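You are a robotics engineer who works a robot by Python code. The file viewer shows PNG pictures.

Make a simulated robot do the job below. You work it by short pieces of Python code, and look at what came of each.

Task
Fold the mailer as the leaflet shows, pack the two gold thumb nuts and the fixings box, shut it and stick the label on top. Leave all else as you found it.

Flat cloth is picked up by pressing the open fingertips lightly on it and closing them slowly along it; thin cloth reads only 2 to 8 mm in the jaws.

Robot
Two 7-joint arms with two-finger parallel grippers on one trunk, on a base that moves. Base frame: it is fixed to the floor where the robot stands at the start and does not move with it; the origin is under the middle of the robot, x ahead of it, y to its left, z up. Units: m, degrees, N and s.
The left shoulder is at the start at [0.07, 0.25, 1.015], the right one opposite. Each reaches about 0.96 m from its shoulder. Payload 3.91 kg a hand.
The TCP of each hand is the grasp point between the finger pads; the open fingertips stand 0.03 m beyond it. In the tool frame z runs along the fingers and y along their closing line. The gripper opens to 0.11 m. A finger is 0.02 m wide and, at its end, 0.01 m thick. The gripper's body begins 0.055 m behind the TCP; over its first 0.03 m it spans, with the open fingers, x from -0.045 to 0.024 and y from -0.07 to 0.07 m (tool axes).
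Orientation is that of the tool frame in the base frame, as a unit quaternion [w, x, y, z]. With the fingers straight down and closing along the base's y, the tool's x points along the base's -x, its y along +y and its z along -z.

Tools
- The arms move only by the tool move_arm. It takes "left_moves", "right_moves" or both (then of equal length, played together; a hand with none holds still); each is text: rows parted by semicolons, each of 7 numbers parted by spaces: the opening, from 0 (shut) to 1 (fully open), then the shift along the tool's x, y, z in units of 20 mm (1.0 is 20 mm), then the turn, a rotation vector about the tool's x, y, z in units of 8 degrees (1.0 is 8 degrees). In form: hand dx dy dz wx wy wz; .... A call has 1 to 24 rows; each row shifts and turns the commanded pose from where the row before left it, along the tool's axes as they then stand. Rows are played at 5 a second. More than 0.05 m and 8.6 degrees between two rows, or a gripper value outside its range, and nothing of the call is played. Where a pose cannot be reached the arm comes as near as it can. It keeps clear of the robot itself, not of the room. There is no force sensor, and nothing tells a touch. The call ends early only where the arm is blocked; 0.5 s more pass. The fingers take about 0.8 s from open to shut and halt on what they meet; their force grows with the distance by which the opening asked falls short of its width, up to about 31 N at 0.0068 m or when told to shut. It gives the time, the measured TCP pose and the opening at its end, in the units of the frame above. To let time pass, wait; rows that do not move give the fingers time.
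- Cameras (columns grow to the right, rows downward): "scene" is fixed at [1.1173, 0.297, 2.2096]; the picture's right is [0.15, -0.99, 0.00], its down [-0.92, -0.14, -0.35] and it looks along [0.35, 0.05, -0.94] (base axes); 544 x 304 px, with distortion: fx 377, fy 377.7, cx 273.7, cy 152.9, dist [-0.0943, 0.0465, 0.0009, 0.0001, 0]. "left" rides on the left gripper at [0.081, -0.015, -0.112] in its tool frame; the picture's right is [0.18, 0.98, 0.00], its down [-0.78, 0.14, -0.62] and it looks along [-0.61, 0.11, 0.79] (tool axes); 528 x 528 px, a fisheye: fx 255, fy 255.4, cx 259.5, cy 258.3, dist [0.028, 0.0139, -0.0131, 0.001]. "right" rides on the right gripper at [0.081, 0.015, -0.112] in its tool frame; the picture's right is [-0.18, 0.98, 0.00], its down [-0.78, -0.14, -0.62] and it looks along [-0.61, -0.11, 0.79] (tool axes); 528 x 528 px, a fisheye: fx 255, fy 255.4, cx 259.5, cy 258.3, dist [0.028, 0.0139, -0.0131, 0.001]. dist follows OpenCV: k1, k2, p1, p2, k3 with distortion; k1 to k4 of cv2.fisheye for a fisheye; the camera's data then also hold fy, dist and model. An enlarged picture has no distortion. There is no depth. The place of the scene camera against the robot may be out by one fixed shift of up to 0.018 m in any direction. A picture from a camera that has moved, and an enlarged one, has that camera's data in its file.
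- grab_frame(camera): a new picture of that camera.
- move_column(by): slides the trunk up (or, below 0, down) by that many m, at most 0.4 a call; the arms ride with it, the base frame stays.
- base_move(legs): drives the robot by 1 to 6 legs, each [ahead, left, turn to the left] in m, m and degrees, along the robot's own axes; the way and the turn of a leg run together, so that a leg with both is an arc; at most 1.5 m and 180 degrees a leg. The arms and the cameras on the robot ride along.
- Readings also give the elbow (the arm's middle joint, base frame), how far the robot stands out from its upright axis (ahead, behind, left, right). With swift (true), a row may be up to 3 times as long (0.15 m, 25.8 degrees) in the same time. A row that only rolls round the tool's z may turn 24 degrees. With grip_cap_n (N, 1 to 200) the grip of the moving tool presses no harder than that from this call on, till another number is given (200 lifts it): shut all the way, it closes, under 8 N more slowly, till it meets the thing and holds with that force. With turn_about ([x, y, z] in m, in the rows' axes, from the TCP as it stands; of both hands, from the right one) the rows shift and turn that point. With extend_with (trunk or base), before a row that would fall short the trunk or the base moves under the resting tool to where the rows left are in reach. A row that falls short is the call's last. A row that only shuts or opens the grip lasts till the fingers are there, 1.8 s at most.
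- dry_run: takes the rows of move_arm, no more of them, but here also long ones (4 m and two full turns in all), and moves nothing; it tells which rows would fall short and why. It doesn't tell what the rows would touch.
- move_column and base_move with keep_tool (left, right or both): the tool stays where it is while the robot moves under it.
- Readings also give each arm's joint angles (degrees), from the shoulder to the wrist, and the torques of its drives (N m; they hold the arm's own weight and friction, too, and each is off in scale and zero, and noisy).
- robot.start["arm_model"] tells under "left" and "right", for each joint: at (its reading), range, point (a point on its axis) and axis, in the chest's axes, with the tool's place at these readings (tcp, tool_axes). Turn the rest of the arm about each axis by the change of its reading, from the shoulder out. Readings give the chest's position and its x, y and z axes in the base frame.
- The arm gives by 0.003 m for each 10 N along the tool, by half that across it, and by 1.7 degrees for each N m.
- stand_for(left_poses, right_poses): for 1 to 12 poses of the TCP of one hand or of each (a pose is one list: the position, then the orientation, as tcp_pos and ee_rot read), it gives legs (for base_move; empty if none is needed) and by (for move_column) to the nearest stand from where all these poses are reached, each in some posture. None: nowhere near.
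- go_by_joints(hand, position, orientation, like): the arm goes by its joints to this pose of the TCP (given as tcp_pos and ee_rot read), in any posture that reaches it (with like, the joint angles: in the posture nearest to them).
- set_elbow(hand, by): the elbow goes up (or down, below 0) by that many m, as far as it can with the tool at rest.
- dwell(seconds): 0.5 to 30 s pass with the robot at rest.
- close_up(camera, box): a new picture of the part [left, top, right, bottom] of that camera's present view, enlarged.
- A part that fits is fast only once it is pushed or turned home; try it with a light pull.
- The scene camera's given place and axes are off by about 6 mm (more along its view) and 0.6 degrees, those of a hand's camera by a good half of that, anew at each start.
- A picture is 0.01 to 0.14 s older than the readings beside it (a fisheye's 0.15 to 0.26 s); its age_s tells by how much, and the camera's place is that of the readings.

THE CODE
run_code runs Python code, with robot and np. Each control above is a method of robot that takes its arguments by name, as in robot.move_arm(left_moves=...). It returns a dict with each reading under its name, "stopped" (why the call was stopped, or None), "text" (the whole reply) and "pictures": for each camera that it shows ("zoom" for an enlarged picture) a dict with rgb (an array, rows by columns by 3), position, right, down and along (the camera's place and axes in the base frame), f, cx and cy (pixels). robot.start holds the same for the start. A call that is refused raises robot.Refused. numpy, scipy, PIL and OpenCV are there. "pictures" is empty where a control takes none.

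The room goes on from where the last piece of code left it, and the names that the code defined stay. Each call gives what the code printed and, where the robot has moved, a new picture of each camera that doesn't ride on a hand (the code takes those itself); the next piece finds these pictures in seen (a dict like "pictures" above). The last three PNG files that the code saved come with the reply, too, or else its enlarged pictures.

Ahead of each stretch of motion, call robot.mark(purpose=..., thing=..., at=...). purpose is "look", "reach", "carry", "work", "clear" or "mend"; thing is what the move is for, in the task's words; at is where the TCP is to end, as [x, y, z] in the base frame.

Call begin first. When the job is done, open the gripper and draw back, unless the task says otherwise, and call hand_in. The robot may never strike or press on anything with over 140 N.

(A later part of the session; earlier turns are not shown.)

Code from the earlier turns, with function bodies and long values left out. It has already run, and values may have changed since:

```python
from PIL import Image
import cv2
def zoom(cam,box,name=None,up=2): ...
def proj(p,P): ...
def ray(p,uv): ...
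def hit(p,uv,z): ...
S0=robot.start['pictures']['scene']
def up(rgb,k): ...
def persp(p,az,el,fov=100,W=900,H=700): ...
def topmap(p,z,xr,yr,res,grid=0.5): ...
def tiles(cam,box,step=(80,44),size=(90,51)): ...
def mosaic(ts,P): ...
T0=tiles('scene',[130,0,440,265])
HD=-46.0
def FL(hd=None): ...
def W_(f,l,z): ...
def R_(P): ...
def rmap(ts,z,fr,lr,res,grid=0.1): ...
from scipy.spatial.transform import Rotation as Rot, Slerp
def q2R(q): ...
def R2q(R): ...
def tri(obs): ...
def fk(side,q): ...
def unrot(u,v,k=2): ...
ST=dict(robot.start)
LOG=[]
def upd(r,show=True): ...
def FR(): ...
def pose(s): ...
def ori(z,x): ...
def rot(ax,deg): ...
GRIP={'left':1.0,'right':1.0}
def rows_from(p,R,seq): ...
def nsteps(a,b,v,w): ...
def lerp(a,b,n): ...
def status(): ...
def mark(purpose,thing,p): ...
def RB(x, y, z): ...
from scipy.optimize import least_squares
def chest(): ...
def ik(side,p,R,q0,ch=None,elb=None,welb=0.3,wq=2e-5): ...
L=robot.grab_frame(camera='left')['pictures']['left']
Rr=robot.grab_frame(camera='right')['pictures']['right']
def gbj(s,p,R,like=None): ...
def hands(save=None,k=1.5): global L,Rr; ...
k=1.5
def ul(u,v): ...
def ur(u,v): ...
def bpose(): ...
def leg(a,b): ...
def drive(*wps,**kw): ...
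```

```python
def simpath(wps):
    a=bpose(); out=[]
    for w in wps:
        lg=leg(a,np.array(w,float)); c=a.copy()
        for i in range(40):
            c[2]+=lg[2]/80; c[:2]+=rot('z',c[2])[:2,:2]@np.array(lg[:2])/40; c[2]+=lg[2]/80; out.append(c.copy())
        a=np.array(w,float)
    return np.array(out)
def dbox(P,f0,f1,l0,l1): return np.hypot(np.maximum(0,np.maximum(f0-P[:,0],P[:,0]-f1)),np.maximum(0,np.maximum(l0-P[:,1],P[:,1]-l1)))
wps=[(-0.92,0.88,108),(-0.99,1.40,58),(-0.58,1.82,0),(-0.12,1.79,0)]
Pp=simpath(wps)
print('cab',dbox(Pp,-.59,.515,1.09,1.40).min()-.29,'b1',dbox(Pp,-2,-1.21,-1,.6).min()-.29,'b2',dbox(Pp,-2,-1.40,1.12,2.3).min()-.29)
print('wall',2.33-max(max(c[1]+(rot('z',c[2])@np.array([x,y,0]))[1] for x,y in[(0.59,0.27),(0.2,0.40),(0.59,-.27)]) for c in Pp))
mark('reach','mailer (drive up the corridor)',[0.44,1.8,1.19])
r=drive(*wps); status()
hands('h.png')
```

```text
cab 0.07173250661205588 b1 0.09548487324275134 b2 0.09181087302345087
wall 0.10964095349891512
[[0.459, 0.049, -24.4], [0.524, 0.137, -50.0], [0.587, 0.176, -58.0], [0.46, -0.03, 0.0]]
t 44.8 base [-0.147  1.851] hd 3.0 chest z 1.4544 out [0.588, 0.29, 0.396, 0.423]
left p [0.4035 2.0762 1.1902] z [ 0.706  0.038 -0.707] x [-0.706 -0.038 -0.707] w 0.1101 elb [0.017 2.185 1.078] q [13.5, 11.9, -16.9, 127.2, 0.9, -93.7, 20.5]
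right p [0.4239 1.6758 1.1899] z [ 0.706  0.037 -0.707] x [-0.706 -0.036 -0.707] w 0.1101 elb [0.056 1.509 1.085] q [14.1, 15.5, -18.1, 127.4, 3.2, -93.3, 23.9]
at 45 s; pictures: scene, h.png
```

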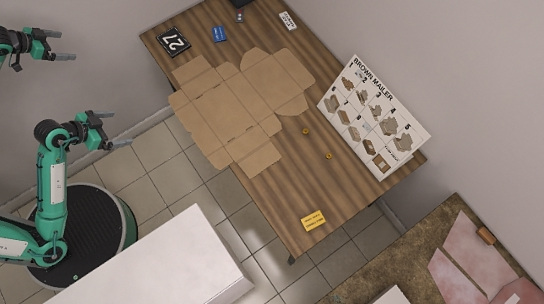

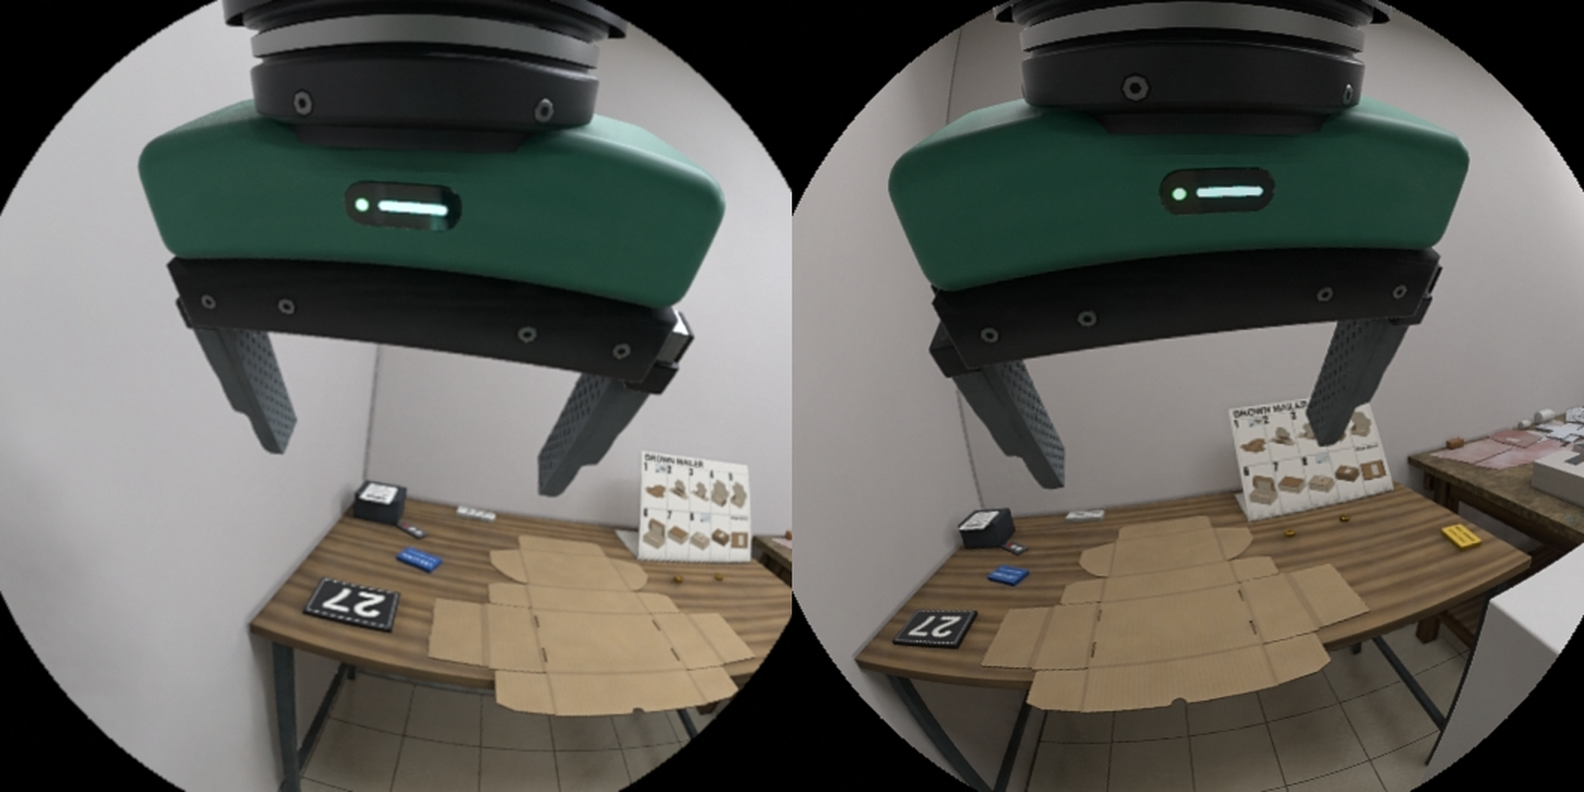

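```python
def zoom_at(cam,P,half=44,name=None,k=2,flip=None):
    p=robot.grab_frame(camera=cam)['pictures'][cam] if isinstance(cam,str) else None
    u,v=proj(p,FR()@np.array(P,float)); H,W=p['rgb'].shape[:2]
    hx=half; hy=half*H/W
    u=np.clip(u,hx,W-hx-1);v=np.clip(v,hy,H-hy-1)
    z=zoom(cam,[int(u-hx),int(v-hy),int(u+hx),int(v+hy)])
    if name:
        im=z['rgb'] if cam=='scene' or flip is False else np.rot90(z['rgb'],2).copy()
        up(im,k).save(name)
    return z
def htiles(cam,pts,half=44):
    p=robot.grab_frame(camera=cam)['pictures'][cam]; out=[]; H,W=p['rgb'].shape[:2]; done=[]
    for P in pts:
        u,v=proj(p,FR()@np.array(P,float)); hx=half;hy=half*H/W
        if not(0<u<W and 0<v<H): continue
        u=np.clip(u,hx,W-hx-1);v=np.clip(v,hy,H-hy-1)
        if any(abs(u-a)<hx*.7 and abs(v-b)<hy*.7 for a,b in done): continue
        done.append((u,v)); out.append(zoom(cam,[int(u-hx),int(v-hy),int(u+hx),int(v+hy)]))
    return out
gridp=[(f,l,0.75) for f in np.arange(0.65,1.26,0.05) for l in np.arange(1.42,2.08,0.05)]
TL=htiles('left',gridp);TR=htiles('right',gridp);print(len(TL),len(TR))
def feat_shift(A,B,pt,z,w=0.03,res=0.0004):
    a=rmap(A,z,(pt[0]-w,pt[0]+w),(pt[1]-w,pt[1]+w),res,0); b=rmap(B,z,(pt[0]-2*w,pt[0]+2*w),(pt[1]-2*w,pt[1]+2*w),res,0)
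    m=cv2.matchTemplate(b,a,cv2.TM_CCOEFF_NORMED); _,mx,_,loc=cv2.minMaxLoc(m)
    return np.array([-(loc[1]*res-w),-(loc[0]*res-w)]),mx
def tri3(sets,pt,z):
    obs=[(sets[0][0]['position'],W_(pt[0],pt[1],z))]
    for B in sets[1:]:
        d,mx=feat_shift(sets[0],B,pt,z); obs.append((B[0]['position'],W_(pt[0]+d[0],pt[1]+d[1],z)))
    return obs
def trio(obs):
    A=np.zeros((3,3));b=np.zeros(3);ds=[]
    for c,P in obs:
        d=(P-c)/np.linalg.norm(P-c);M=np.eye(3)-np.outer(d,d);A+=M;b+=M@c;ds.append(d)
    X=np.linalg.solve(A,b); return R_(X).round(4),[round(float(np.linalg.norm(np.cross(X-c,d))),4) for (c,_),d in zip(obs,ds)]
for pt in [(0.855,1.87),(0.763,1.868),(0.86,1.616),(0.768,1.614),(0.985,1.87),(0.99,1.62),(1.23,1.86),(0.89,2.055),(0.898,1.43)]:
    o=tri3([T0,TL,TR],pt,0.75); print(pt,'all',trio(o),'hands',trio(o[1:]),'S+R',trio([o[0],o[2]])[0])
Image.fromarray(np.hstack([rmap(T,0.75,(0.6,1.3),(1.4,2.15),0.001) for T in (TL,TR)])).save('a.png')
```

```text
20 25
(0.855, 1.87) all (array([0.8479, 1.8603, 0.7777]), [0.0061, 0.0036, 0.0089]) hands (array([0.8289, 1.8632, 0.7927]), [0.0005, 0.0005]) S+R [0.8523 1.8654 0.7711]
(0.763, 1.868) all (array([0.7582, 1.8572, 0.7803]), [0.0062, 0.0023, 0.0079]) hands (array([0.7454, 1.8603, 0.7927]), [0.0006, 0.0006]) S+R [0.761  1.8609 0.7749]
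(0.86, 1.616) all (array([0.8608, 1.6131, 0.7525]), [0.0022, 0.0159, 0.0168]) hands (array([0.8761, 1.6062, 0.7408]), [0.0158, 0.0158]) S+R [0.856  1.6076 0.7747]
(0.768, 1.614) all (array([0.7817, 1.6169, 0.7536]), [0.0145, 0.019, 0.0154]) hands (array([0.8397, 1.595 , 0.7095]), [0.002, 0.002]) S+R [0.7655 1.6051 0.7773]
(0.985, 1.87) all (array([0.9756, 1.8545, 0.7675]), [0.0057, 0.0081, 0.0025]) hands (array([0.9635, 1.853 , 0.7726]), [0.0045, 0.0045]) S+R [0.9792 1.8574 0.7687]
(0.99, 1.62) all (array([0.9808, 1.619 , 0.7623]), [0.0069, 0.0138, 0.0152]) hands (array([0.9293, 1.6374, 0.7936]), [0.0052, 0.0052]) S+R [0.9926 1.6263 0.7538]
(1.23, 1.86) all (array([1.2187, 1.8552, 0.7693]), [0.0066, 0.0073, 0.0129]) hands (array([1.1692, 1.8585, 0.7927]), [0.0004, 0.0004]) S+R [1.2278 1.8633 0.7606]
(0.89, 2.055) all (array([0.8815, 2.0469, 0.7767]), [0.0096, 0.0033, 0.0123]) hands (array([0.8557, 2.0441, 0.7963]), [0.0006, 0.0006]) S+R [0.8857 2.0536 0.77  ]
(0.898, 1.43) all (array([0.8928, 1.4192, 0.7633]), [0.0069, 0.0123, 0.0181]) hands (array([0.9311, 1.3883, 0.7334]), [0.0119, 0.0119]) S+R [0.8869 1.4165 0.7622]
at 45 s; pictures: a.png
```

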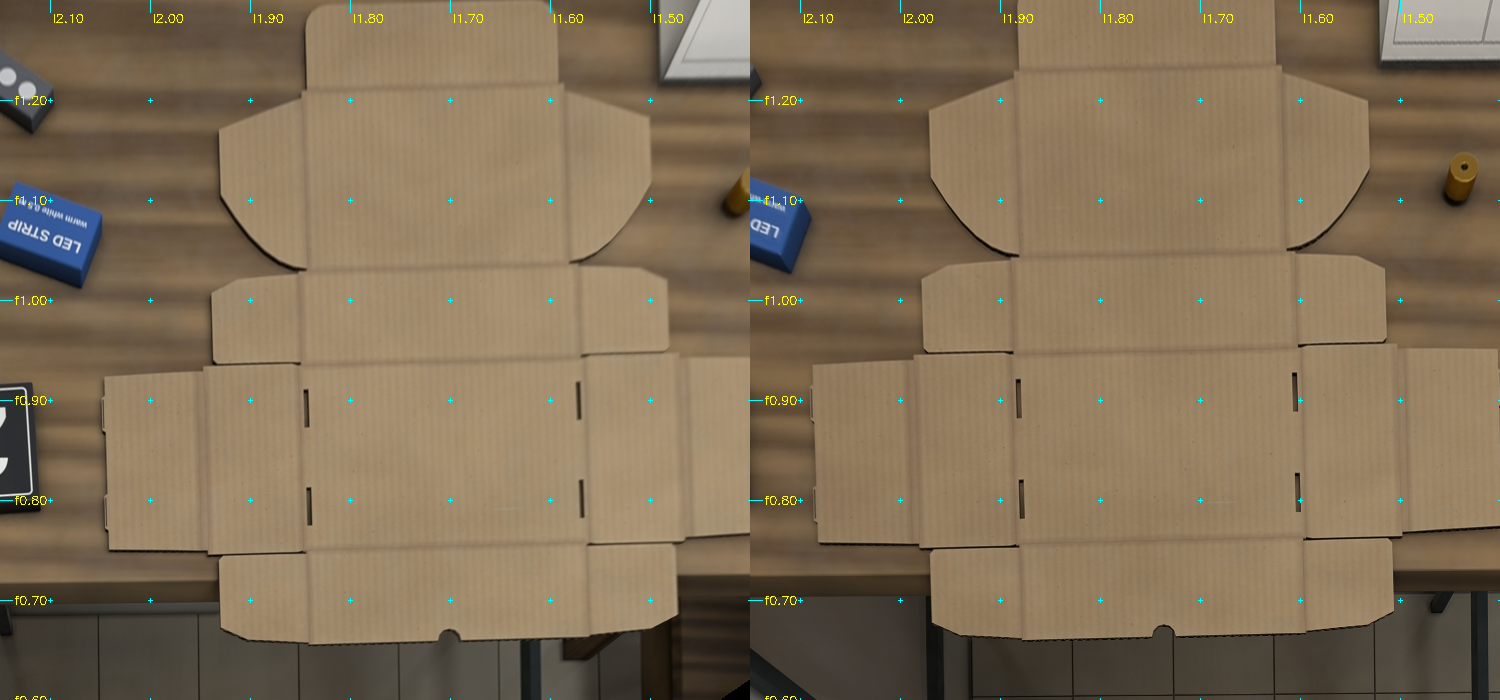

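```python
def s2(pt,z0,z1):
    c=R_(S0['position']); s=(c[2]-z1)/(c[2]-z0); return c[:2]+(np.array(pt)-c[:2])*s
FE=[s2(pt,0.75,0.793) for pt in [(0.855,1.87),(0.763,1.868),(0.86,1.616),(0.768,1.614),(0.985,1.87),(0.99,1.62),(1.23,1.86),(0.89,2.055),(0.898,1.43),(1.12,1.945),(1.125,1.545),(0.645,1.74)]]
for pt in FE:
    o=tri3([T0,TL,TR],pt,0.793); print(pt.round(3),'all',trio(o),'hands',trio(o[1:]))
zoom_at('left',(1.18,2.2,0.85),name='b.png')
zs=zoom('scene',[55,100,145,160],'c.png')
Image.fromarray(np.hstack([rmap(T,0.793,(0.6,1.3),(1.4,2.1),0.0012) for T in (T0,TL,TR)])).save('a.png')
```

```text
[0.846 1.845] all (array([0.8497, 1.859 , 0.7831]), [0.0073, 0.0015, 0.0084]) hands (array([0.8392, 1.8624, 0.793 ]), [0.0031, 0.0031])
[0.757 1.843] all (array([0.759 , 1.8565, 0.7823]), [0.0064, 0.0018, 0.0079]) hands (array([0.7495, 1.8596, 0.7925]), [0.0028, 0.0028])
[0.851 1.598] all (array([0.8553, 1.607 , 0.7843]), [0.0052, 0.0017, 0.0066]) hands (array([0.8471, 1.6131, 0.7921]), [0.003, 0.003])
[0.762 1.596] all (array([0.7647, 1.6041, 0.7838]), [0.004, 0.0019, 0.0057]) hands (array([0.7576, 1.6098, 0.7914]), [0.0025, 0.0025])
[0.973 1.845] all (array([0.9781, 1.8607, 0.7832]), [0.009, 0.0015, 0.0093]) hands (array([0.9673, 1.8647, 0.7925]), [0.0037, 0.0037])
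[0.977 1.602] all (array([0.9833, 1.6124, 0.7844]), [0.0068, 0.0015, 0.0075]) hands (array([0.9748, 1.6187, 0.7918]), [0.0034, 0.0034])
[1.21  1.835] all (array([1.2187, 1.8525, 0.7845]), [0.011, 0.0024, 0.0107]) hands (array([1.2059, 1.8573, 0.7937]), [0.0046, 0.0046])
[0.88  2.024] all (array([0.8832, 2.043 , 0.783 ]), [0.0095, 0.0016, 0.0099]) hands (array([0.8709, 2.0438, 0.7942]), [0.0036, 0.0036])
[0.888 1.418] all (array([0.8923, 1.4234, 0.7858]), [0.0042, 0.0017, 0.0057]) hands (array([0.8847, 1.4311, 0.7925]), [0.0028, 0.0028])
[1.104 1.917] all (array([1.1103, 1.9359, 0.784 ]), [0.0108, 0.0021, 0.0105]) hands (array([1.0977, 1.9394, 0.7937]), [0.0044, 0.0044])
[1.108 1.529] all (array([1.1151, 1.539 , 0.7854]), [0.0071, 0.0022, 0.0085]) hands (array([1.1025, 1.5472, 0.794 ]), [0.0042, 0.0042])
[0.643 1.718] all (array([0.6427, 1.7278, 0.7824]), [0.0037, 0.0028, 0.0058]) hands (array([0.6354, 1.732 , 0.7916]), [0.0021, 0.0021])
at 45 s; pictures: b.png, c.png, a.png
```

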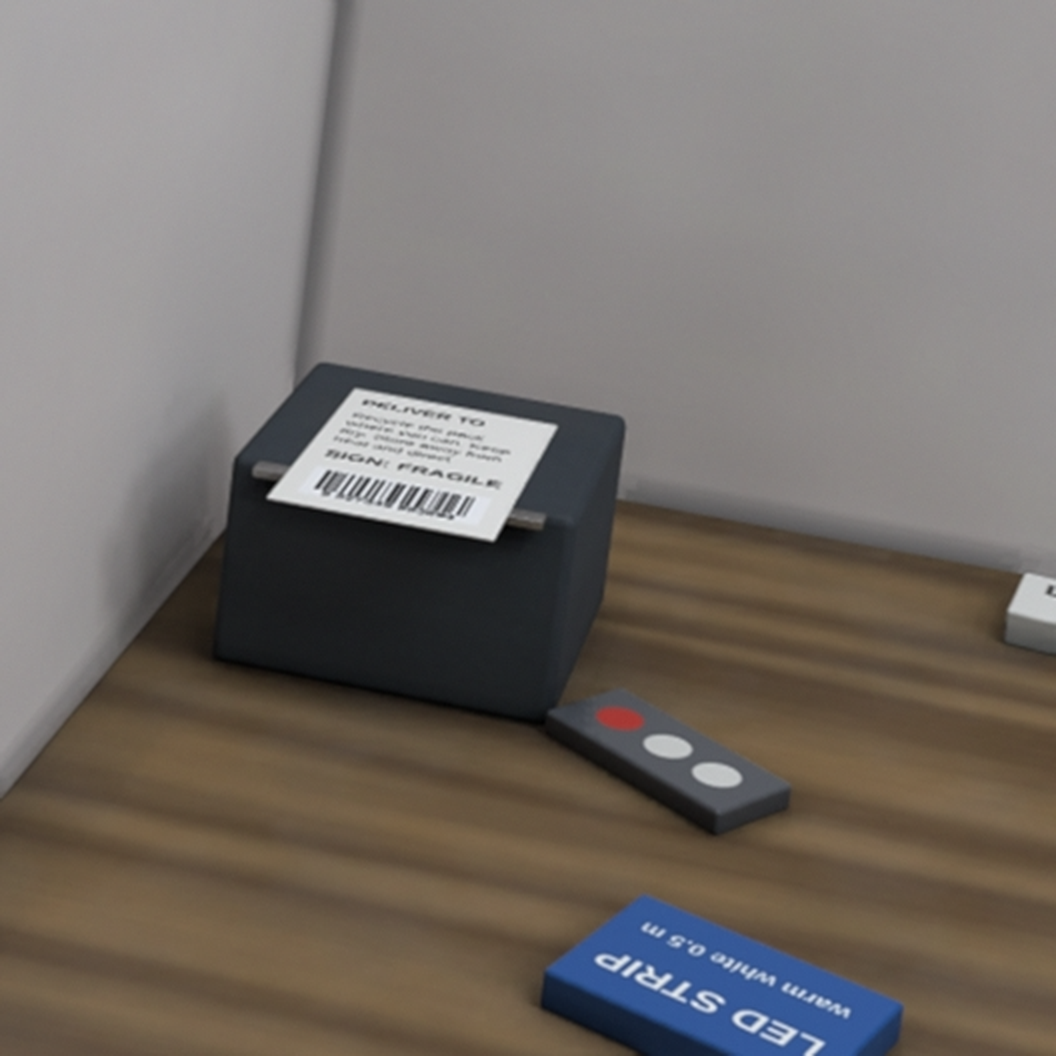

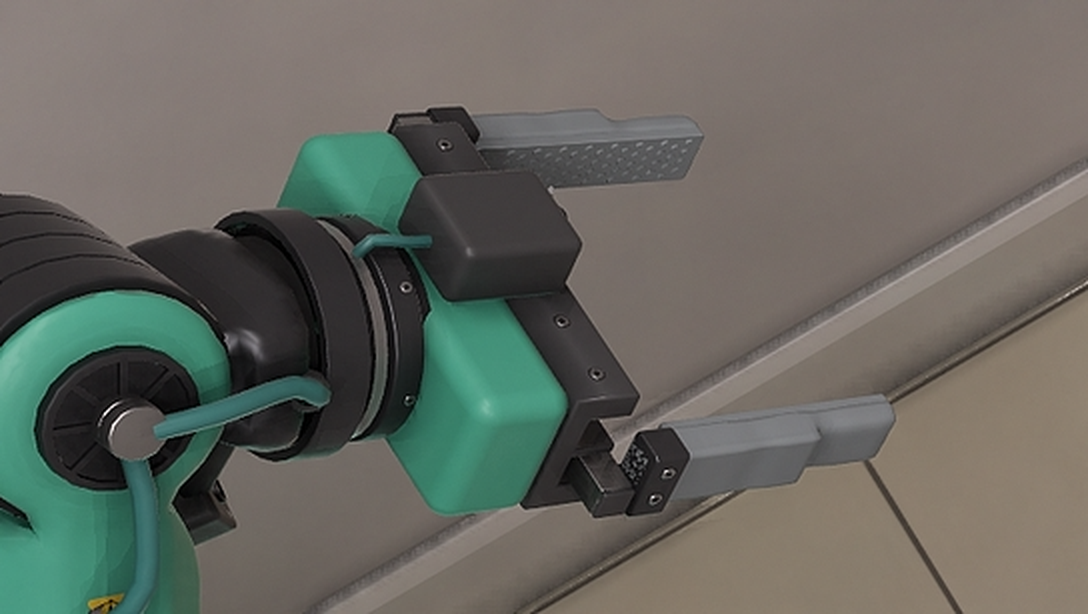

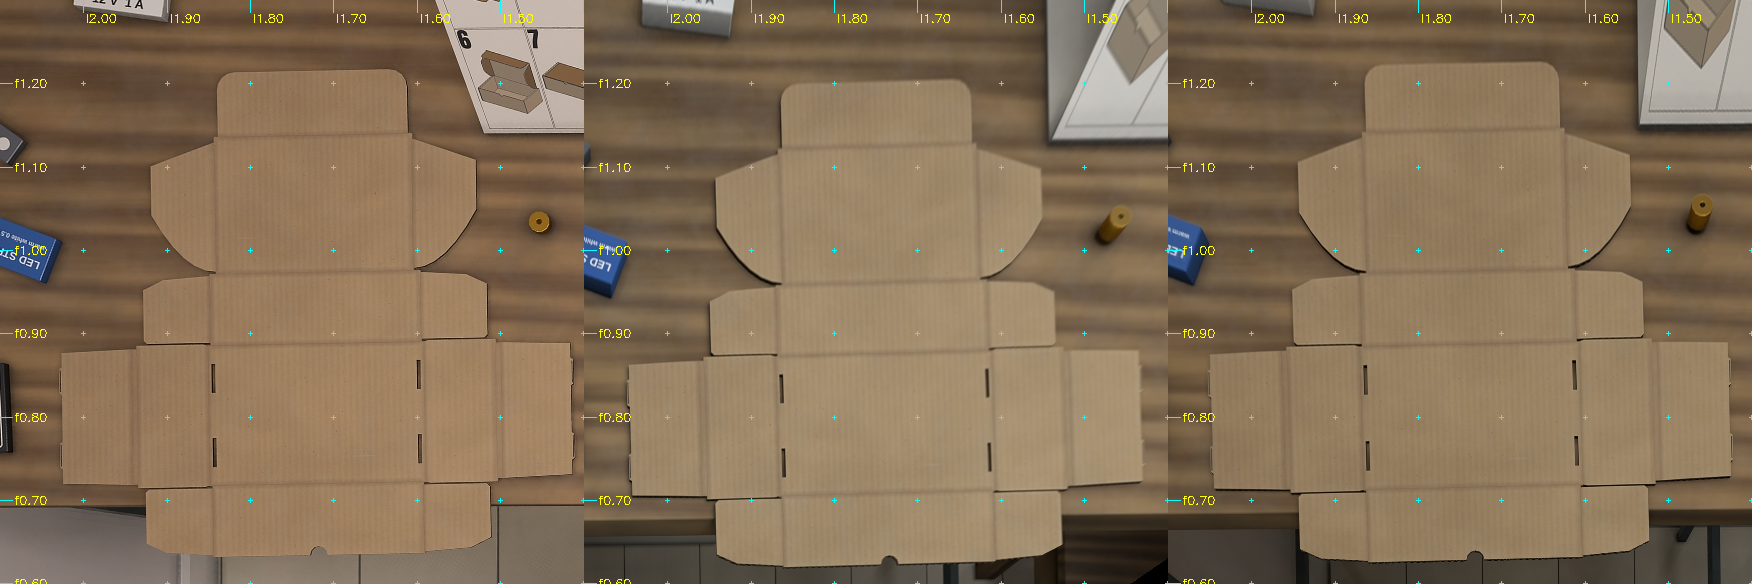

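```python
ZT=0.792
def chest_at(f,l,z,hd=0): return (np.array([f+0.004,l,z]),rot('z',hd))
def track(s,seq,q0,ch,verbose=True,**kw):
    q=np.array(q0,float); out=[]
    for i,(p,R,*_) in enumerate(seq):
        q,e,pts=ik(s,p,R,q,ch,**kw); out.append((q,e,pts))
    if verbose:
        for i in sorted(set(list(range(0,len(seq),verbose if verbose is not True else 3))+[len(seq)-1])):
            q,e,pts=out[i]; print(i,q.round(0),'e %.3f'%e,'elb',pts[3].round(2))
    return out
def arc(p,R,c,ax,deg,n,g=0):
    c=np.array(c,float); return [(c+rot(ax,a)@(np.array(p)-c),rot(ax,a)@R,g) for a in np.arange(1,n+1)*deg/n]
ch=chest_at(0.25,1.74,1.36)
for xs in (1,-1):
    Rg=ori([1,0,0],[0,xs,0]); pg=np.array([0.645,1.775,ZT])
    p0=np.array([0.81,1.94,1.10]);R0=ori([1,0,-1],[-1,0,-1])
    seq=lerp((p0,R0,1),(pg-[0.08,0,0],Rg,.4),12)+lerp((pg-[0.08,0,0],Rg,.4),(pg,Rg,.4),3)+arc(pg,Rg,[0.712,0,ZT],'l',125,15)
    print('x side',xs); track('left',seq,ST['left_joint angles'],ch)
```

```text
x side 1
0 [  9.  15. -22. 128.  -6. -89.  19.] e 0.000 elb [0.4  2.08 0.98]
3 [ -2.  20. -40. 126. -33. -75.  20.] e 0.000 elb [0.33 2.11 0.98]
6 [ -7.  22. -55. 114. -63. -69.  25.] e 0.000 elb [0.29 2.12 0.99]
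9 [ -7.  20. -66.  96. -86. -72.  28.] e 0.000 elb [0.28 2.11 0.98]
12 [ -4.  16. -72.  81. -97. -74.  27.] e 0.000 elb [0.3  2.08 0.97]
15 [ -1.  17. -67.  86. -84. -65.  18.] e 0.000 elb [0.32 2.09 0.97]
18 [ -0.  19. -62. 103. -46. -66. -12.] e 0.000 elb [0.33 2.1  0.98]
21 [  7.  16. -56. 108. -12. -81. -32.] e 0.000 elb [0.38 2.09 0.98]
24 [ 15.  10. -46. 100.  13. -99. -42.] e 0.000 elb [0.44 2.05 0.98]
27 [  24.    3.  -39.   81.   29. -112.  -49.] e 0.000 elb [0.5 2.  1. ]
29 [  34.    2.  -43.   62.   46. -115.  -49.] e 0.000 elb [0.56 1.99 1.04]
x side -1
0 [  6.  10. -16. 129.  -1. -86.  25.] e 0.000 elb [0.38 2.05 0.97]
3 [-16.   2. -15. 128.  -7. -53.  39.] e 0.000 elb [0.23 2.   0.97]
6 [-33.  -8. -13. 118.  -7. -15.  49.] e 0.000 elb [0.12 1.93 1.02]
9 [-38. -13. -13.  99.   1.  20.  57.] e 0.000 elb [0.1  1.9  1.04]
12 [-32. -15. -14.  81.   6.  40.  65.] e 0.000 elb [0.13 1.88 1.02]
15 [-30. -20. -10.  86.   7.  24.  62.] e 0.000 elb [0.15 1.85 1.02]
18 [-26.  -8. -27. 103. 126.  34. -45.] e 0.000 elb [0.17 1.93 1.  ]
21 [-15. -10. -26. 108. 153.  69. -68.] e 0.000 elb [0.23 1.91 0.98]
24 [ -2. -17. -17. 100. 161.  97. -77.] e 0.000 elb [0.33 1.87 0.98]
27 [ 14. -23.  -4.  81. 161. 115. -82.] e 0.001 elb [0.43 1.83 1.01]
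29 [ 28. -23.   6.  54. 163. 115. -80.] e 0.035 elb [0.51 1.84 1.04]
at 45 s; pictures: none, as the robot has not moved
```

```python
VIEWS=[('scene',T0),('left',TL),('right',TR)]
mark('reach','mailer',[0.82,1.94,1.19])
r=drive((0.26,1.745,0)); status()
hands('h.png')
def mv_text(s,seq):
    p,R=pose(s); return rows_from(p,R,seq)
def dry(**seqs):
    r=robot.dry_run(**{s+'_moves':';'.join(mv_text(s,q)) for s,q in seqs.items()}); print(r['text'])
Rg=ori([1,0,0],[0,1,0]); pg=np.array([0.645,1.775,ZT])
p0,R0=pose('left')
seq=lerp((p0,R0,1),(pg-[0.07,0,0],Rg,.4),12)+lerp((pg-[0.07,0,0],Rg,.4),(pg,Rg,.4),2)+arc(pg,Rg,[0.712,0,ZT],'l',125,10)
dry(left=seq); _=track('left',seq,ST['left_joint angles'],chest())
```

```text
[[0.404, -0.117, -3.0]]
t 48.1 base [0.248 1.748] hd 0.6 chest z 1.4554 out [0.588, 0.29, 0.396, 0.423]
left p [0.8075 1.9514 1.1904] z [ 0.706  0.012 -0.708] x [-0.708 -0.009 -0.706] w 0.1101 elb [0.426 2.072 1.078] q [13.5, 11.9, -16.9, 127.3, 0.9, -93.8, 20.5]
right p [0.8106 1.5495 1.1892] z [ 0.705  0.007 -0.709] x [-0.709 -0.005 -0.705] w 0.1101 elb [0.438 1.399 1.083] q [14.1, 15.5, -18.1, 127.4, 3.2, -93.3, 23.9]
every row is in reach
0 [  8.  14. -23. 127.  -7. -87.  20.] e 0.000 elb [0.39 2.09 1.07]
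3 [ -3.  19. -40. 121. -36. -70.  23.] e 0.000 elb [0.31 2.12 1.07]
6 [ -7.  20. -54. 104. -67. -64.  32.] e 0.000 elb [0.28 2.12 1.07]
9 [ -5.  14. -66.  78. -91. -70.  40.] e 0.000 elb [0.29 2.08 1.06]
12 [   1.    6.  -72.   53. -101.  -75.   44.] e 0.000 elb [0.33 2.02 1.06]
15 [ -0.  13. -64.  79. -69. -56.  12.] e 0.000 elb [0.32 2.07 1.06]
18 [  9.  14. -59.  92.  -9. -71. -28.] e 0.000 elb [0.39 2.08 1.07]
21 [ 22.   5. -48.  73.  26. -93. -48.] e 0.000 elb [0.48 2.02 1.09]
23 [  36.   -6.  -42.   38.   38. -101.  -61.] e 0.000 elb [0.56 1.94 1.14]
at 48 s; pictures: scene, h.png
```

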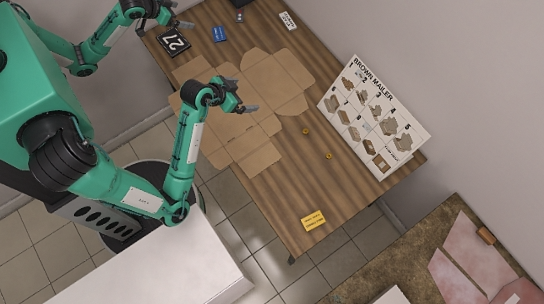

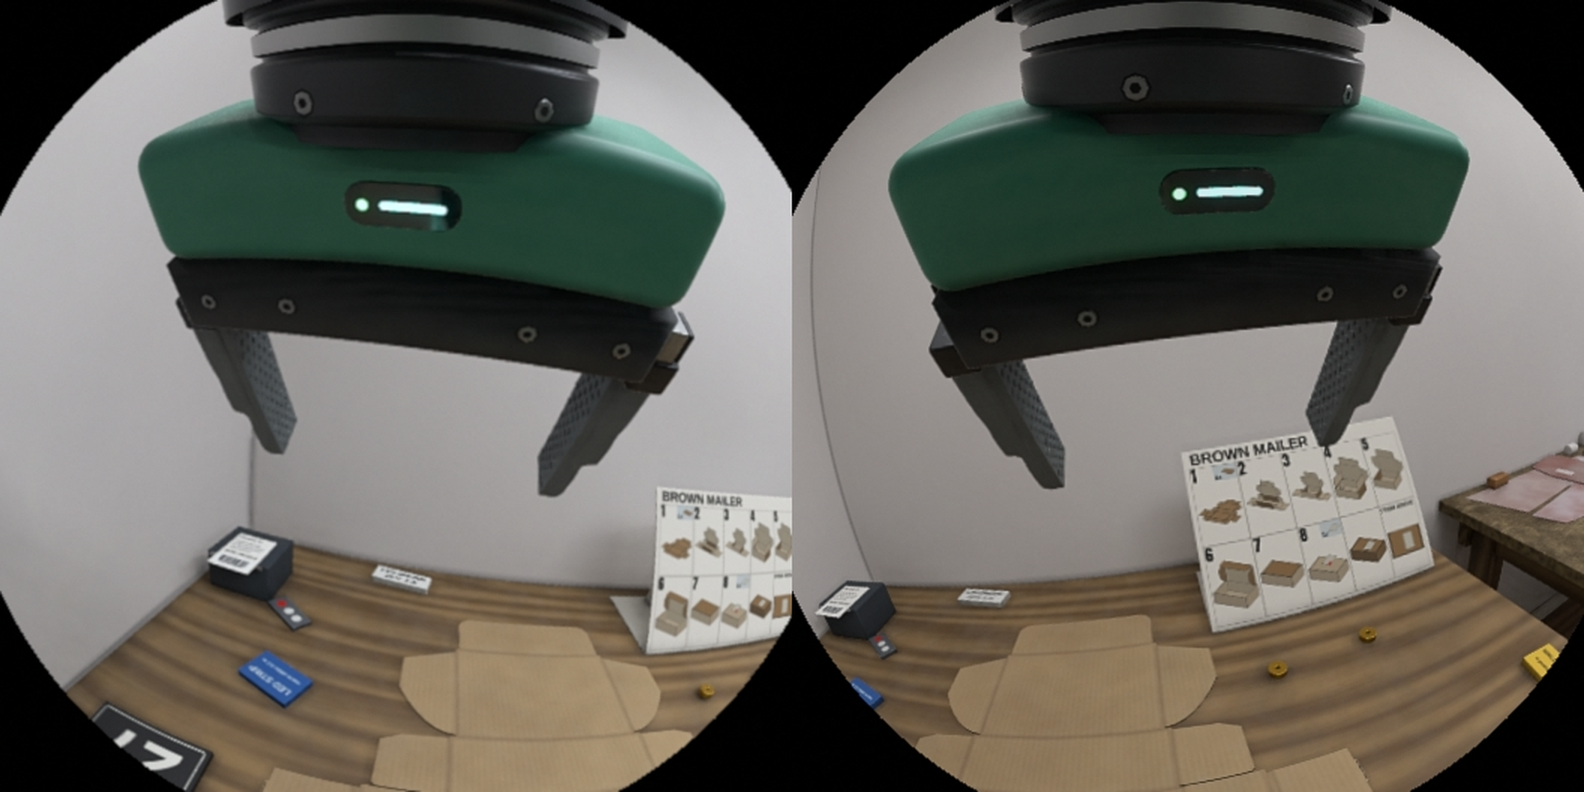

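```python
gridp=[(f,l,ZT) for f in np.arange(0.65,1.26,0.04) for l in np.arange(1.42,2.08,0.04)]
VIEWS.append(('left',htiles('left',gridp)));VIEWS.append(('right',htiles('right',gridp)))
LABV=[zoom_at('left',(1.17,2.23,0.86)),zoom_at('right',(1.17,2.23,0.86))]
CMD={}
def sync(*ss):
    for s in ss or ('left','right'): CMD[s]=(*pose(s),GRIP[s])
sync()
def play(left=None,right=None,check=False,**kw):
    seqs={s:list(q) for s,q in(('left',left),('right',right)) if q}
    n=max(len(q) for q in seqs.values())
    for s in seqs: seqs[s]+=[seqs[s][-1]]*(n-len(seqs[s]))
    nch=int(np.ceil(n/24)); cuts=np.linspace(0,n,nch+1).round().astype(int)
    for a,b in zip(cuts[:-1],cuts[1:]):
        mv={s+'_moves':';'.join(rows_from(CMD[s][0],CMD[s][1],q[a:b])) for s,q in seqs.items()}
        r=upd(robot.move_arm(**mv,**kw)); LOG.append(r['text'])
        bad=r['stopped']
        for s,q in seqs.items():
            CMD[s]=(np.array(q[b-1][0]),q[b-1][1],q[b-1][2]); GRIP[s]=q[b-1][2]
            p,R=pose(s); e=p-CMD[s][0]; ea=np.degrees(Rot.from_matrix(R@CMD[s][1].T).as_rotvec())
            print(' ',s,'at',p.round(4),'err mm',(e*1000).round(1),'deg',ea.round(1),'w',ST[s+'_grip_width'],'elb',R_(ST[s+'_elbow']).round(2),'q',np.round(ST[s+'_joint angles']).astype(int).tolist())
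            if np.linalg.norm(e)>0.012: bad=bad or 'off'
        if bad:
            print(r['text']); sync(*seqs); return False
    return True
def path(s,*wps,v=0.04,w=8.0,start=None):
    a=start or CMD[s]; seq=[]
    for b in wps:
        b=(np.array(b[0],float) if b[0] is not None else a[0],b[1] if b[1] is not None else a[1],b[2] if b[2] is not None else a[2],*b[3:])
        n=max(nsteps(a,b,v,w),b[3] if len(b)>3 else 1); seq+=lerp(a,b,n); a=b[:3]
    return seq
seq=path('left',(pg-[0.06,0,0],Rg,0.4))
print(len(seq))
mark('reach','mailer front wall',pg)
play(left=seq[:5]); REST=seq[5:]
hands('h.png')
```

```text
13
  left at [0.7218 1.8846 1.0372] err mm [-0.1  1.   0. ] deg [ 0.  -0.1 -0.3] w 0.0848 elb [0.3  2.11 1.07] q [-4, 19, -43, 118, -43, -67, 24]
at 50 s; pictures: scene, h.png
```

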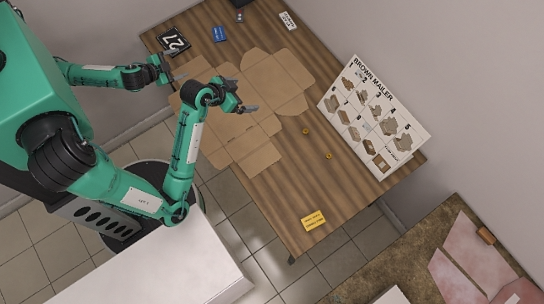

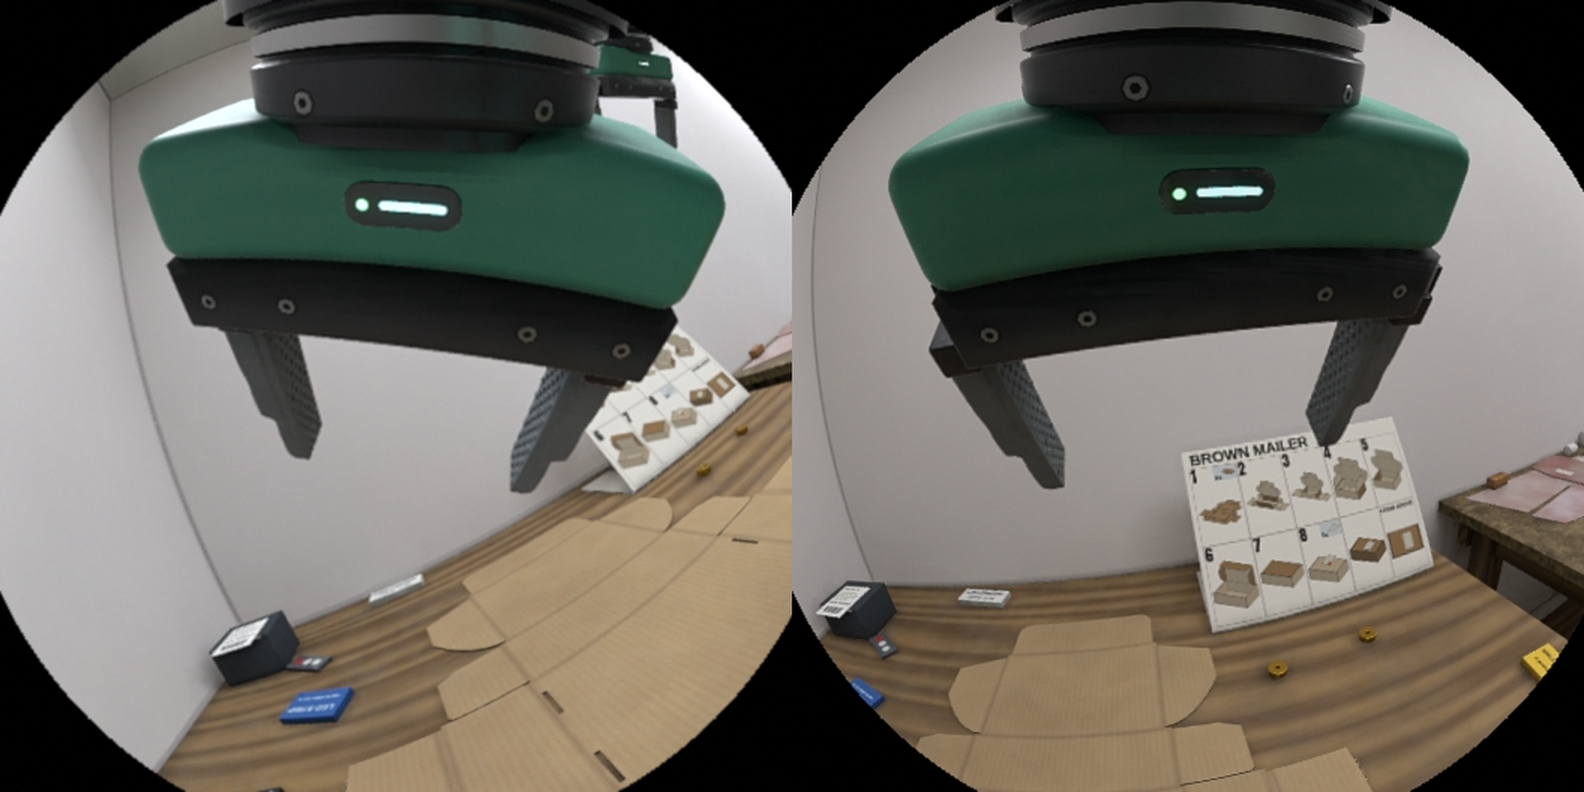

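```python
VIEWS.append(('left',htiles('left',gridp)))
LABV.append(zoom_at('left',(1.17,2.23,0.86)))
def bez(ps,n):
    ps=[np.array(p,float) for p in ps]; out=[]
    for t in np.arange(1,n+1)/n:
        q=ps
        while len(q)>1: q=[a+(b-a)*t for a,b in zip(q[:-1],q[1:])]
        out.append(q[0])
    return out
def curve(s,ctrl,R,g,v=0.04,w=8.0,n=1,start=None,rfrac=1.0):
    a=start or CMD[s]; R=a[1] if R is None else R; g=a[2] if g is None else g
    D=np.array([a[0]]+bez([a[0]]+list(ctrl),200)); S=np.r_[0,np.cumsum(np.linalg.norm(np.diff(D,axis=0),axis=1))]
    rv=Rot.from_matrix(a[1].T@R).as_rotvec()
    n=max(n,int(np.ceil(S[-1]/v)),int(np.ceil(np.degrees(np.linalg.norm(rv))/w/rfrac)))
    out=[]
    for t in np.arange(1,n+1)/n:
        p=np.array([np.interp(t*S[-1],S,D[:,i]) for i in range(3)]); k=min(1,t/rfrac)
        out.append((p,a[1]@Rot.from_rotvec(rv*k).as_matrix(),a[2]+(g-a[2])*k))
    return out
sl=curve('left',[(0.55,1.80,0.90),(0.575,1.775,ZT)],Rg,0.4)
Rw=ori([0.15,0.45,-0.88],[-0.3,-1,0])
sr=curve('right',[(0.80,1.38,1.02)],Rw,1.0,n=len(sl))
print(len(sl),len(sr)); _=track('right',sr,ST['right_joint angles'],chest())
dry(left=sl+[sl[-1]]*(len(sr)-len(sl)),right=sr)
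```

```text
8 10
0 [ 12.  20. -15. 126.  12. -89.  18.] e 0.000 elb [0.42 1.37 1.09]
3 [  8.  31. -10. 119.  36. -78.  -4.] e 0.000 elb [0.39 1.29 1.12]
6 [  8.  40. -10. 107.  57. -75. -33.] e 0.000 elb [0.39 1.25 1.15]
9 [ 12.  43. -14.  93.  69. -80. -62.] e 0.000 elb [0.41 1.23 1.17]
every row is in reach
at 50 s; pictures: scene, 205_zoom.png, 206_zoom.png, 208_zoom.png
```

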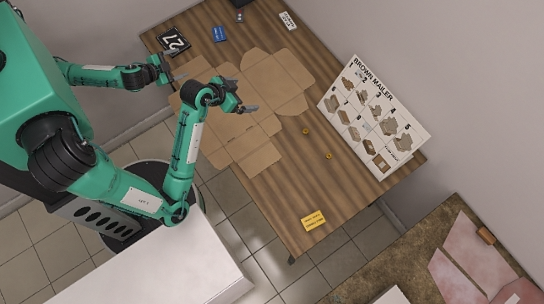

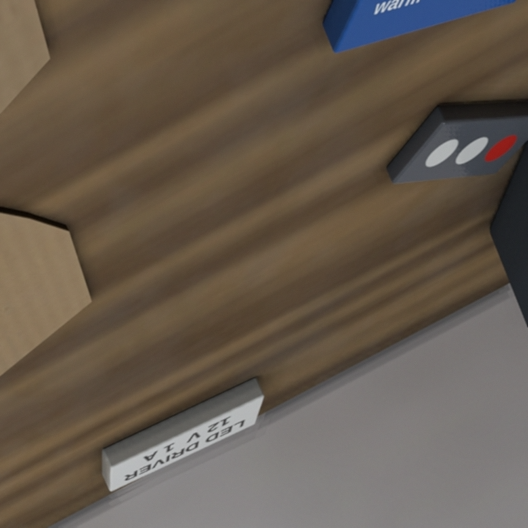

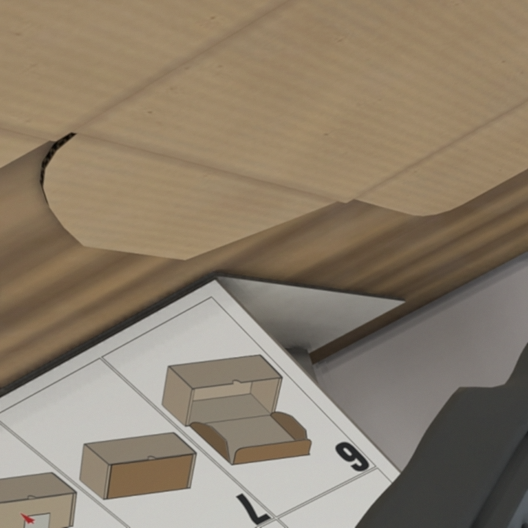

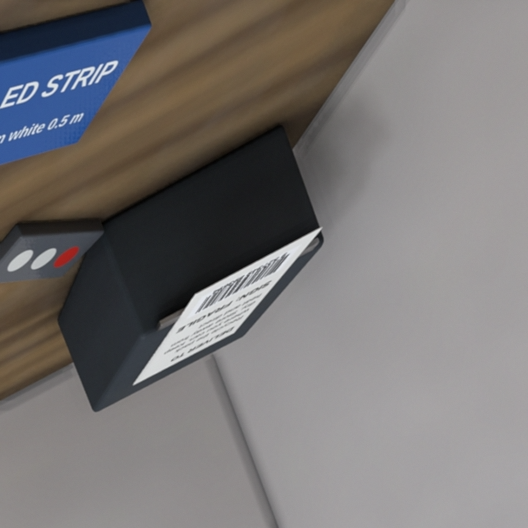

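```python
Rw=ori([0.15,0.6,-0.8],[-0.25,-1,0])
sr=curve('right',[(0.80,1.38,1.02)],Rw,1.0,n=10)
sl=curve('left',[(0.55,1.80,0.90),(0.575,1.775,ZT)],Rg,0.4,n=len(sr))
play(left=sl,right=sr)
VIEWS.append(('right',htiles('right',gridp)))
SN=zoom_at('scene',(0.6,1.775,ZT),name='a.png')
hands('h.png')
```

```text
left at [0.5757 1.7737 0.7916] err mm [ 0.7 -1.3 -0.4] deg [ 0.1  0.  -0.1] w 0.0441 elb [0.3  2.02 1.06] q [-4, 6, -70, 54, -106, -76, 44]
  right at [0.8018 1.3791 1.0188] err mm [ 1.8 -0.9 -1.2] deg [ 0.1 -0.   0.1] w 0.1101 elb [0.4  1.22 1.18] q [12, 45, -14, 89, 82, -76, -70]
at 53 s; pictures: scene, a.png, h.png
```

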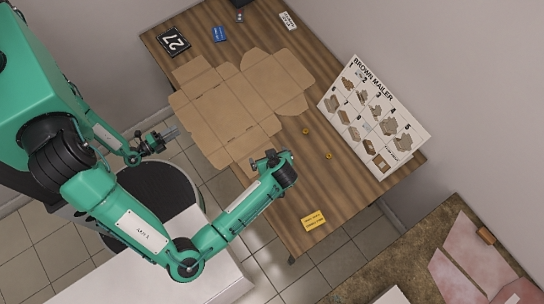

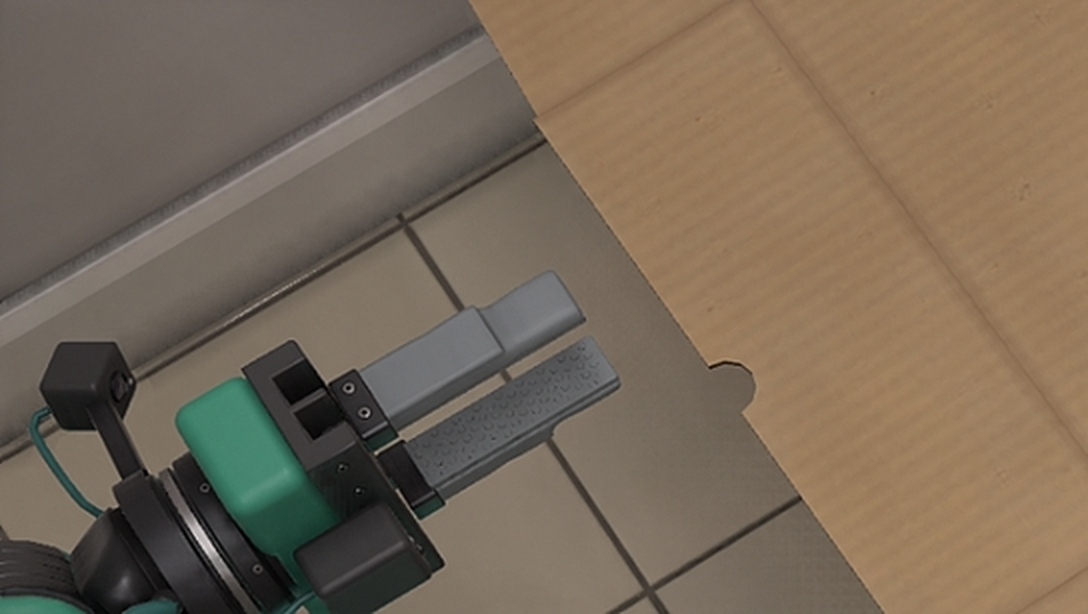

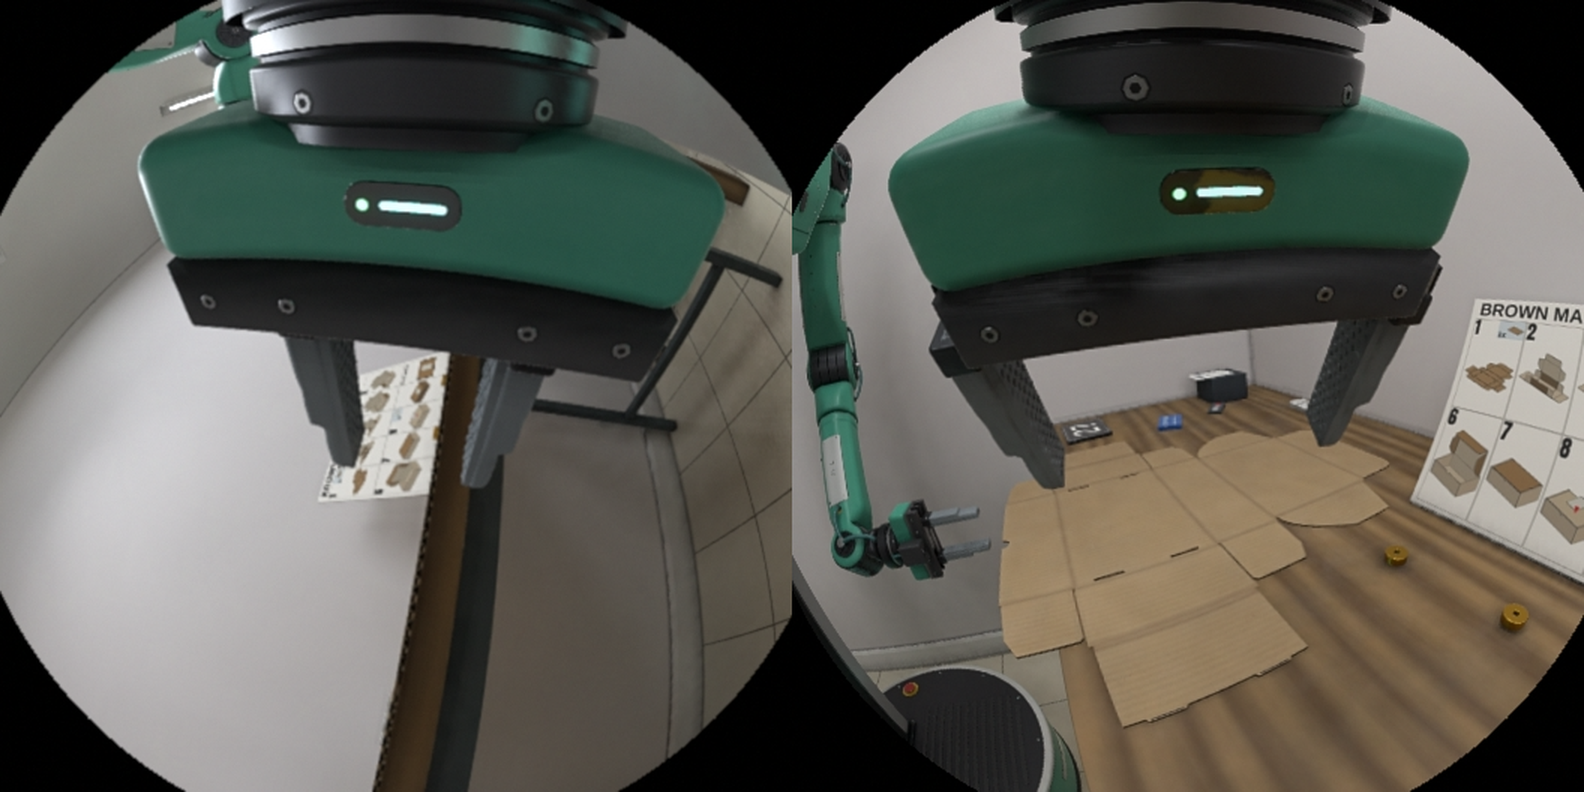

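```python
VR=[None,ori([0.706,0.038,-0.707],[-0.706,-0.038,-0.707]),ori([0.706,0.037,-0.707],[-0.706,-0.036,-0.707]),ori([0.706,0.012,-0.708],[-0.708,-0.009,-0.706]),ori([0.705,0.007,-0.709],[-0.709,-0.005,-0.705]),seq[4][1],Rw]
print(len(VIEWS))
FE=[s2(pt,0.75,0.793) for pt in [(0.855,1.87),(0.763,1.868),(0.86,1.616),(0.768,1.614),(0.985,1.87),(0.99,1.62),(1.23,1.86),(1.232,1.64),(0.888,2.055),(0.898,1.43),(1.118,1.945),(1.125,1.545),(0.645,1.74),(0.965,1.955),(0.972,1.535),(0.725,2.055),(0.738,1.428),(0.655,1.53),(0.65,1.95),(1.155,1.868),(1.158,1.625)]]
def fshift(A,B,pt,z,w=0.022,s=0.025,res=0.0004,off=(0,0.012)):
    a=rmap(A,z,(pt[0]-w,pt[0]+w),(pt[1]-w,pt[1]+w),res,0); c=np.array(pt)+off
    b=rmap(B,z,(c[0]-w-s,c[0]+w+s),(c[1]-w-s,c[1]+w+s),res,0)
    g=lambda im: cv2.GaussianBlur(im.astype(np.float32),(0,0),1.5)-cv2.GaussianBlur(im.astype(np.float32),(0,0),8)
    m=cv2.matchTemplate(g(b),g(a),cv2.TM_CCOEFF_NORMED); _,mx,_,loc=cv2.minMaxLoc(m)
    return c+np.array([-(loc[1]*res-s),-(loc[0]*res-s)]),mx
OBS=[]
for j,pt in enumerate(FE):
    OBS.append((0,j,np.array([*pt,0.793])))
    for i in range(1,len(VIEWS)):
        q,mx=fshift(T0,VIEWS[i][1],pt,0.793)
        if mx>0.55: OBS.append((i,j,np.array([*q,0.793])))
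print(len(OBS),[sum(o[0]==i for o in OBS) for i in range(7)])
CI={'scene':0,'left':1,'right':2}
def camfix(x,i):
    name=VIEWS[i][0]; k=CI[name]; w=x[6*k:6*k+3];t=x[6*k+3:6*k+6]
    if name!='scene': w=VR[i]@w;t=VR[i]@t
    return Rot.from_rotvec(w).as_matrix(),t
# left upper fingertip, outer face end middle seen in scene zoom
pl,Rl=pose('left')
tipobs=[(np.array([568,296])/2-0.25,pl+Rl@np.array([0,0,0.03])+np.array([0,0,0.022+0.008])),(np.array([605,357])/2-0.25,pl+Rl@np.array([0,0,0.03])+np.array([0,0,-0.022]))]
def resid(x):
    out=[]; z=x[18]
    for i,j,P in OBS:
        c=R_(VIEWS[i][1][0]['position']); Rc,t=camfix(x,i); d=Rc@(P-c); c2=c+t
        Q=c2+d*(z-c2[2])/d[2]; out+=list((Q[:2]-x[19+2*j:21+2*j])/0.001)
    Rc,t=camfix(x,0)
    for uv,P in tipobs:
        d=Rc@R_(ray(SN,uv)); c=R_(SN['position'])+t; out+=list((c+d*(P[2]-c[2])/d[2]-P)[:2]/0.0015)
    out+=list(x[0:3]/np.radians(.6))+list(x[3:6]/0.012)
    for k in(1,2): out+=list(x[6*k:6*k+3]/np.radians(.35))+list(x[6*k+3:6*k+6]/0.003)
    return np.array(out)
x0=np.r_[np.zeros(18),0.79,np.array(FE).ravel()]
sol=least_squares(resid,x0,loss='soft_l1',x_scale=0.01); X=sol.x
for n,k in CI.items(): print(n,np.degrees(X[6*k:6*k+3]).round(2),(X[6*k+3:6*k+6]*1000).round(1))
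print('z',X[18],'med res',np.median(abs(sol.fun)),'tip',sol.fun[2*len(OBS):2*len(OBS)+4].round(1)); print(X[19:].reshape(-1,2).round(4)[:5])
zz=zoom_at('left',(0.63,1.79,0.788),name='a.png')
```

```text
7
118 [21, 20, 20, 11, 11, 16, 19]
scene [ 0.06 -0.31  0.31] [-7.1 -7.7 27.9]
left [ 0.13 -0.33  0.11] [1.  6.  1.1]
right [0.27 0.21 0.03] [0.8 0.6 0.9]
z 0.7843545707003743 med res 0.337763574031702 tip [-0.4 -0.6  0.2 -0.5]
[[0.8502 1.8627]
 [0.7584 1.8601]
 [0.8565 1.6094]
 [0.765  1.6067]
 [0.9797 1.8645]]
at 53 s; pictures: a.png
```

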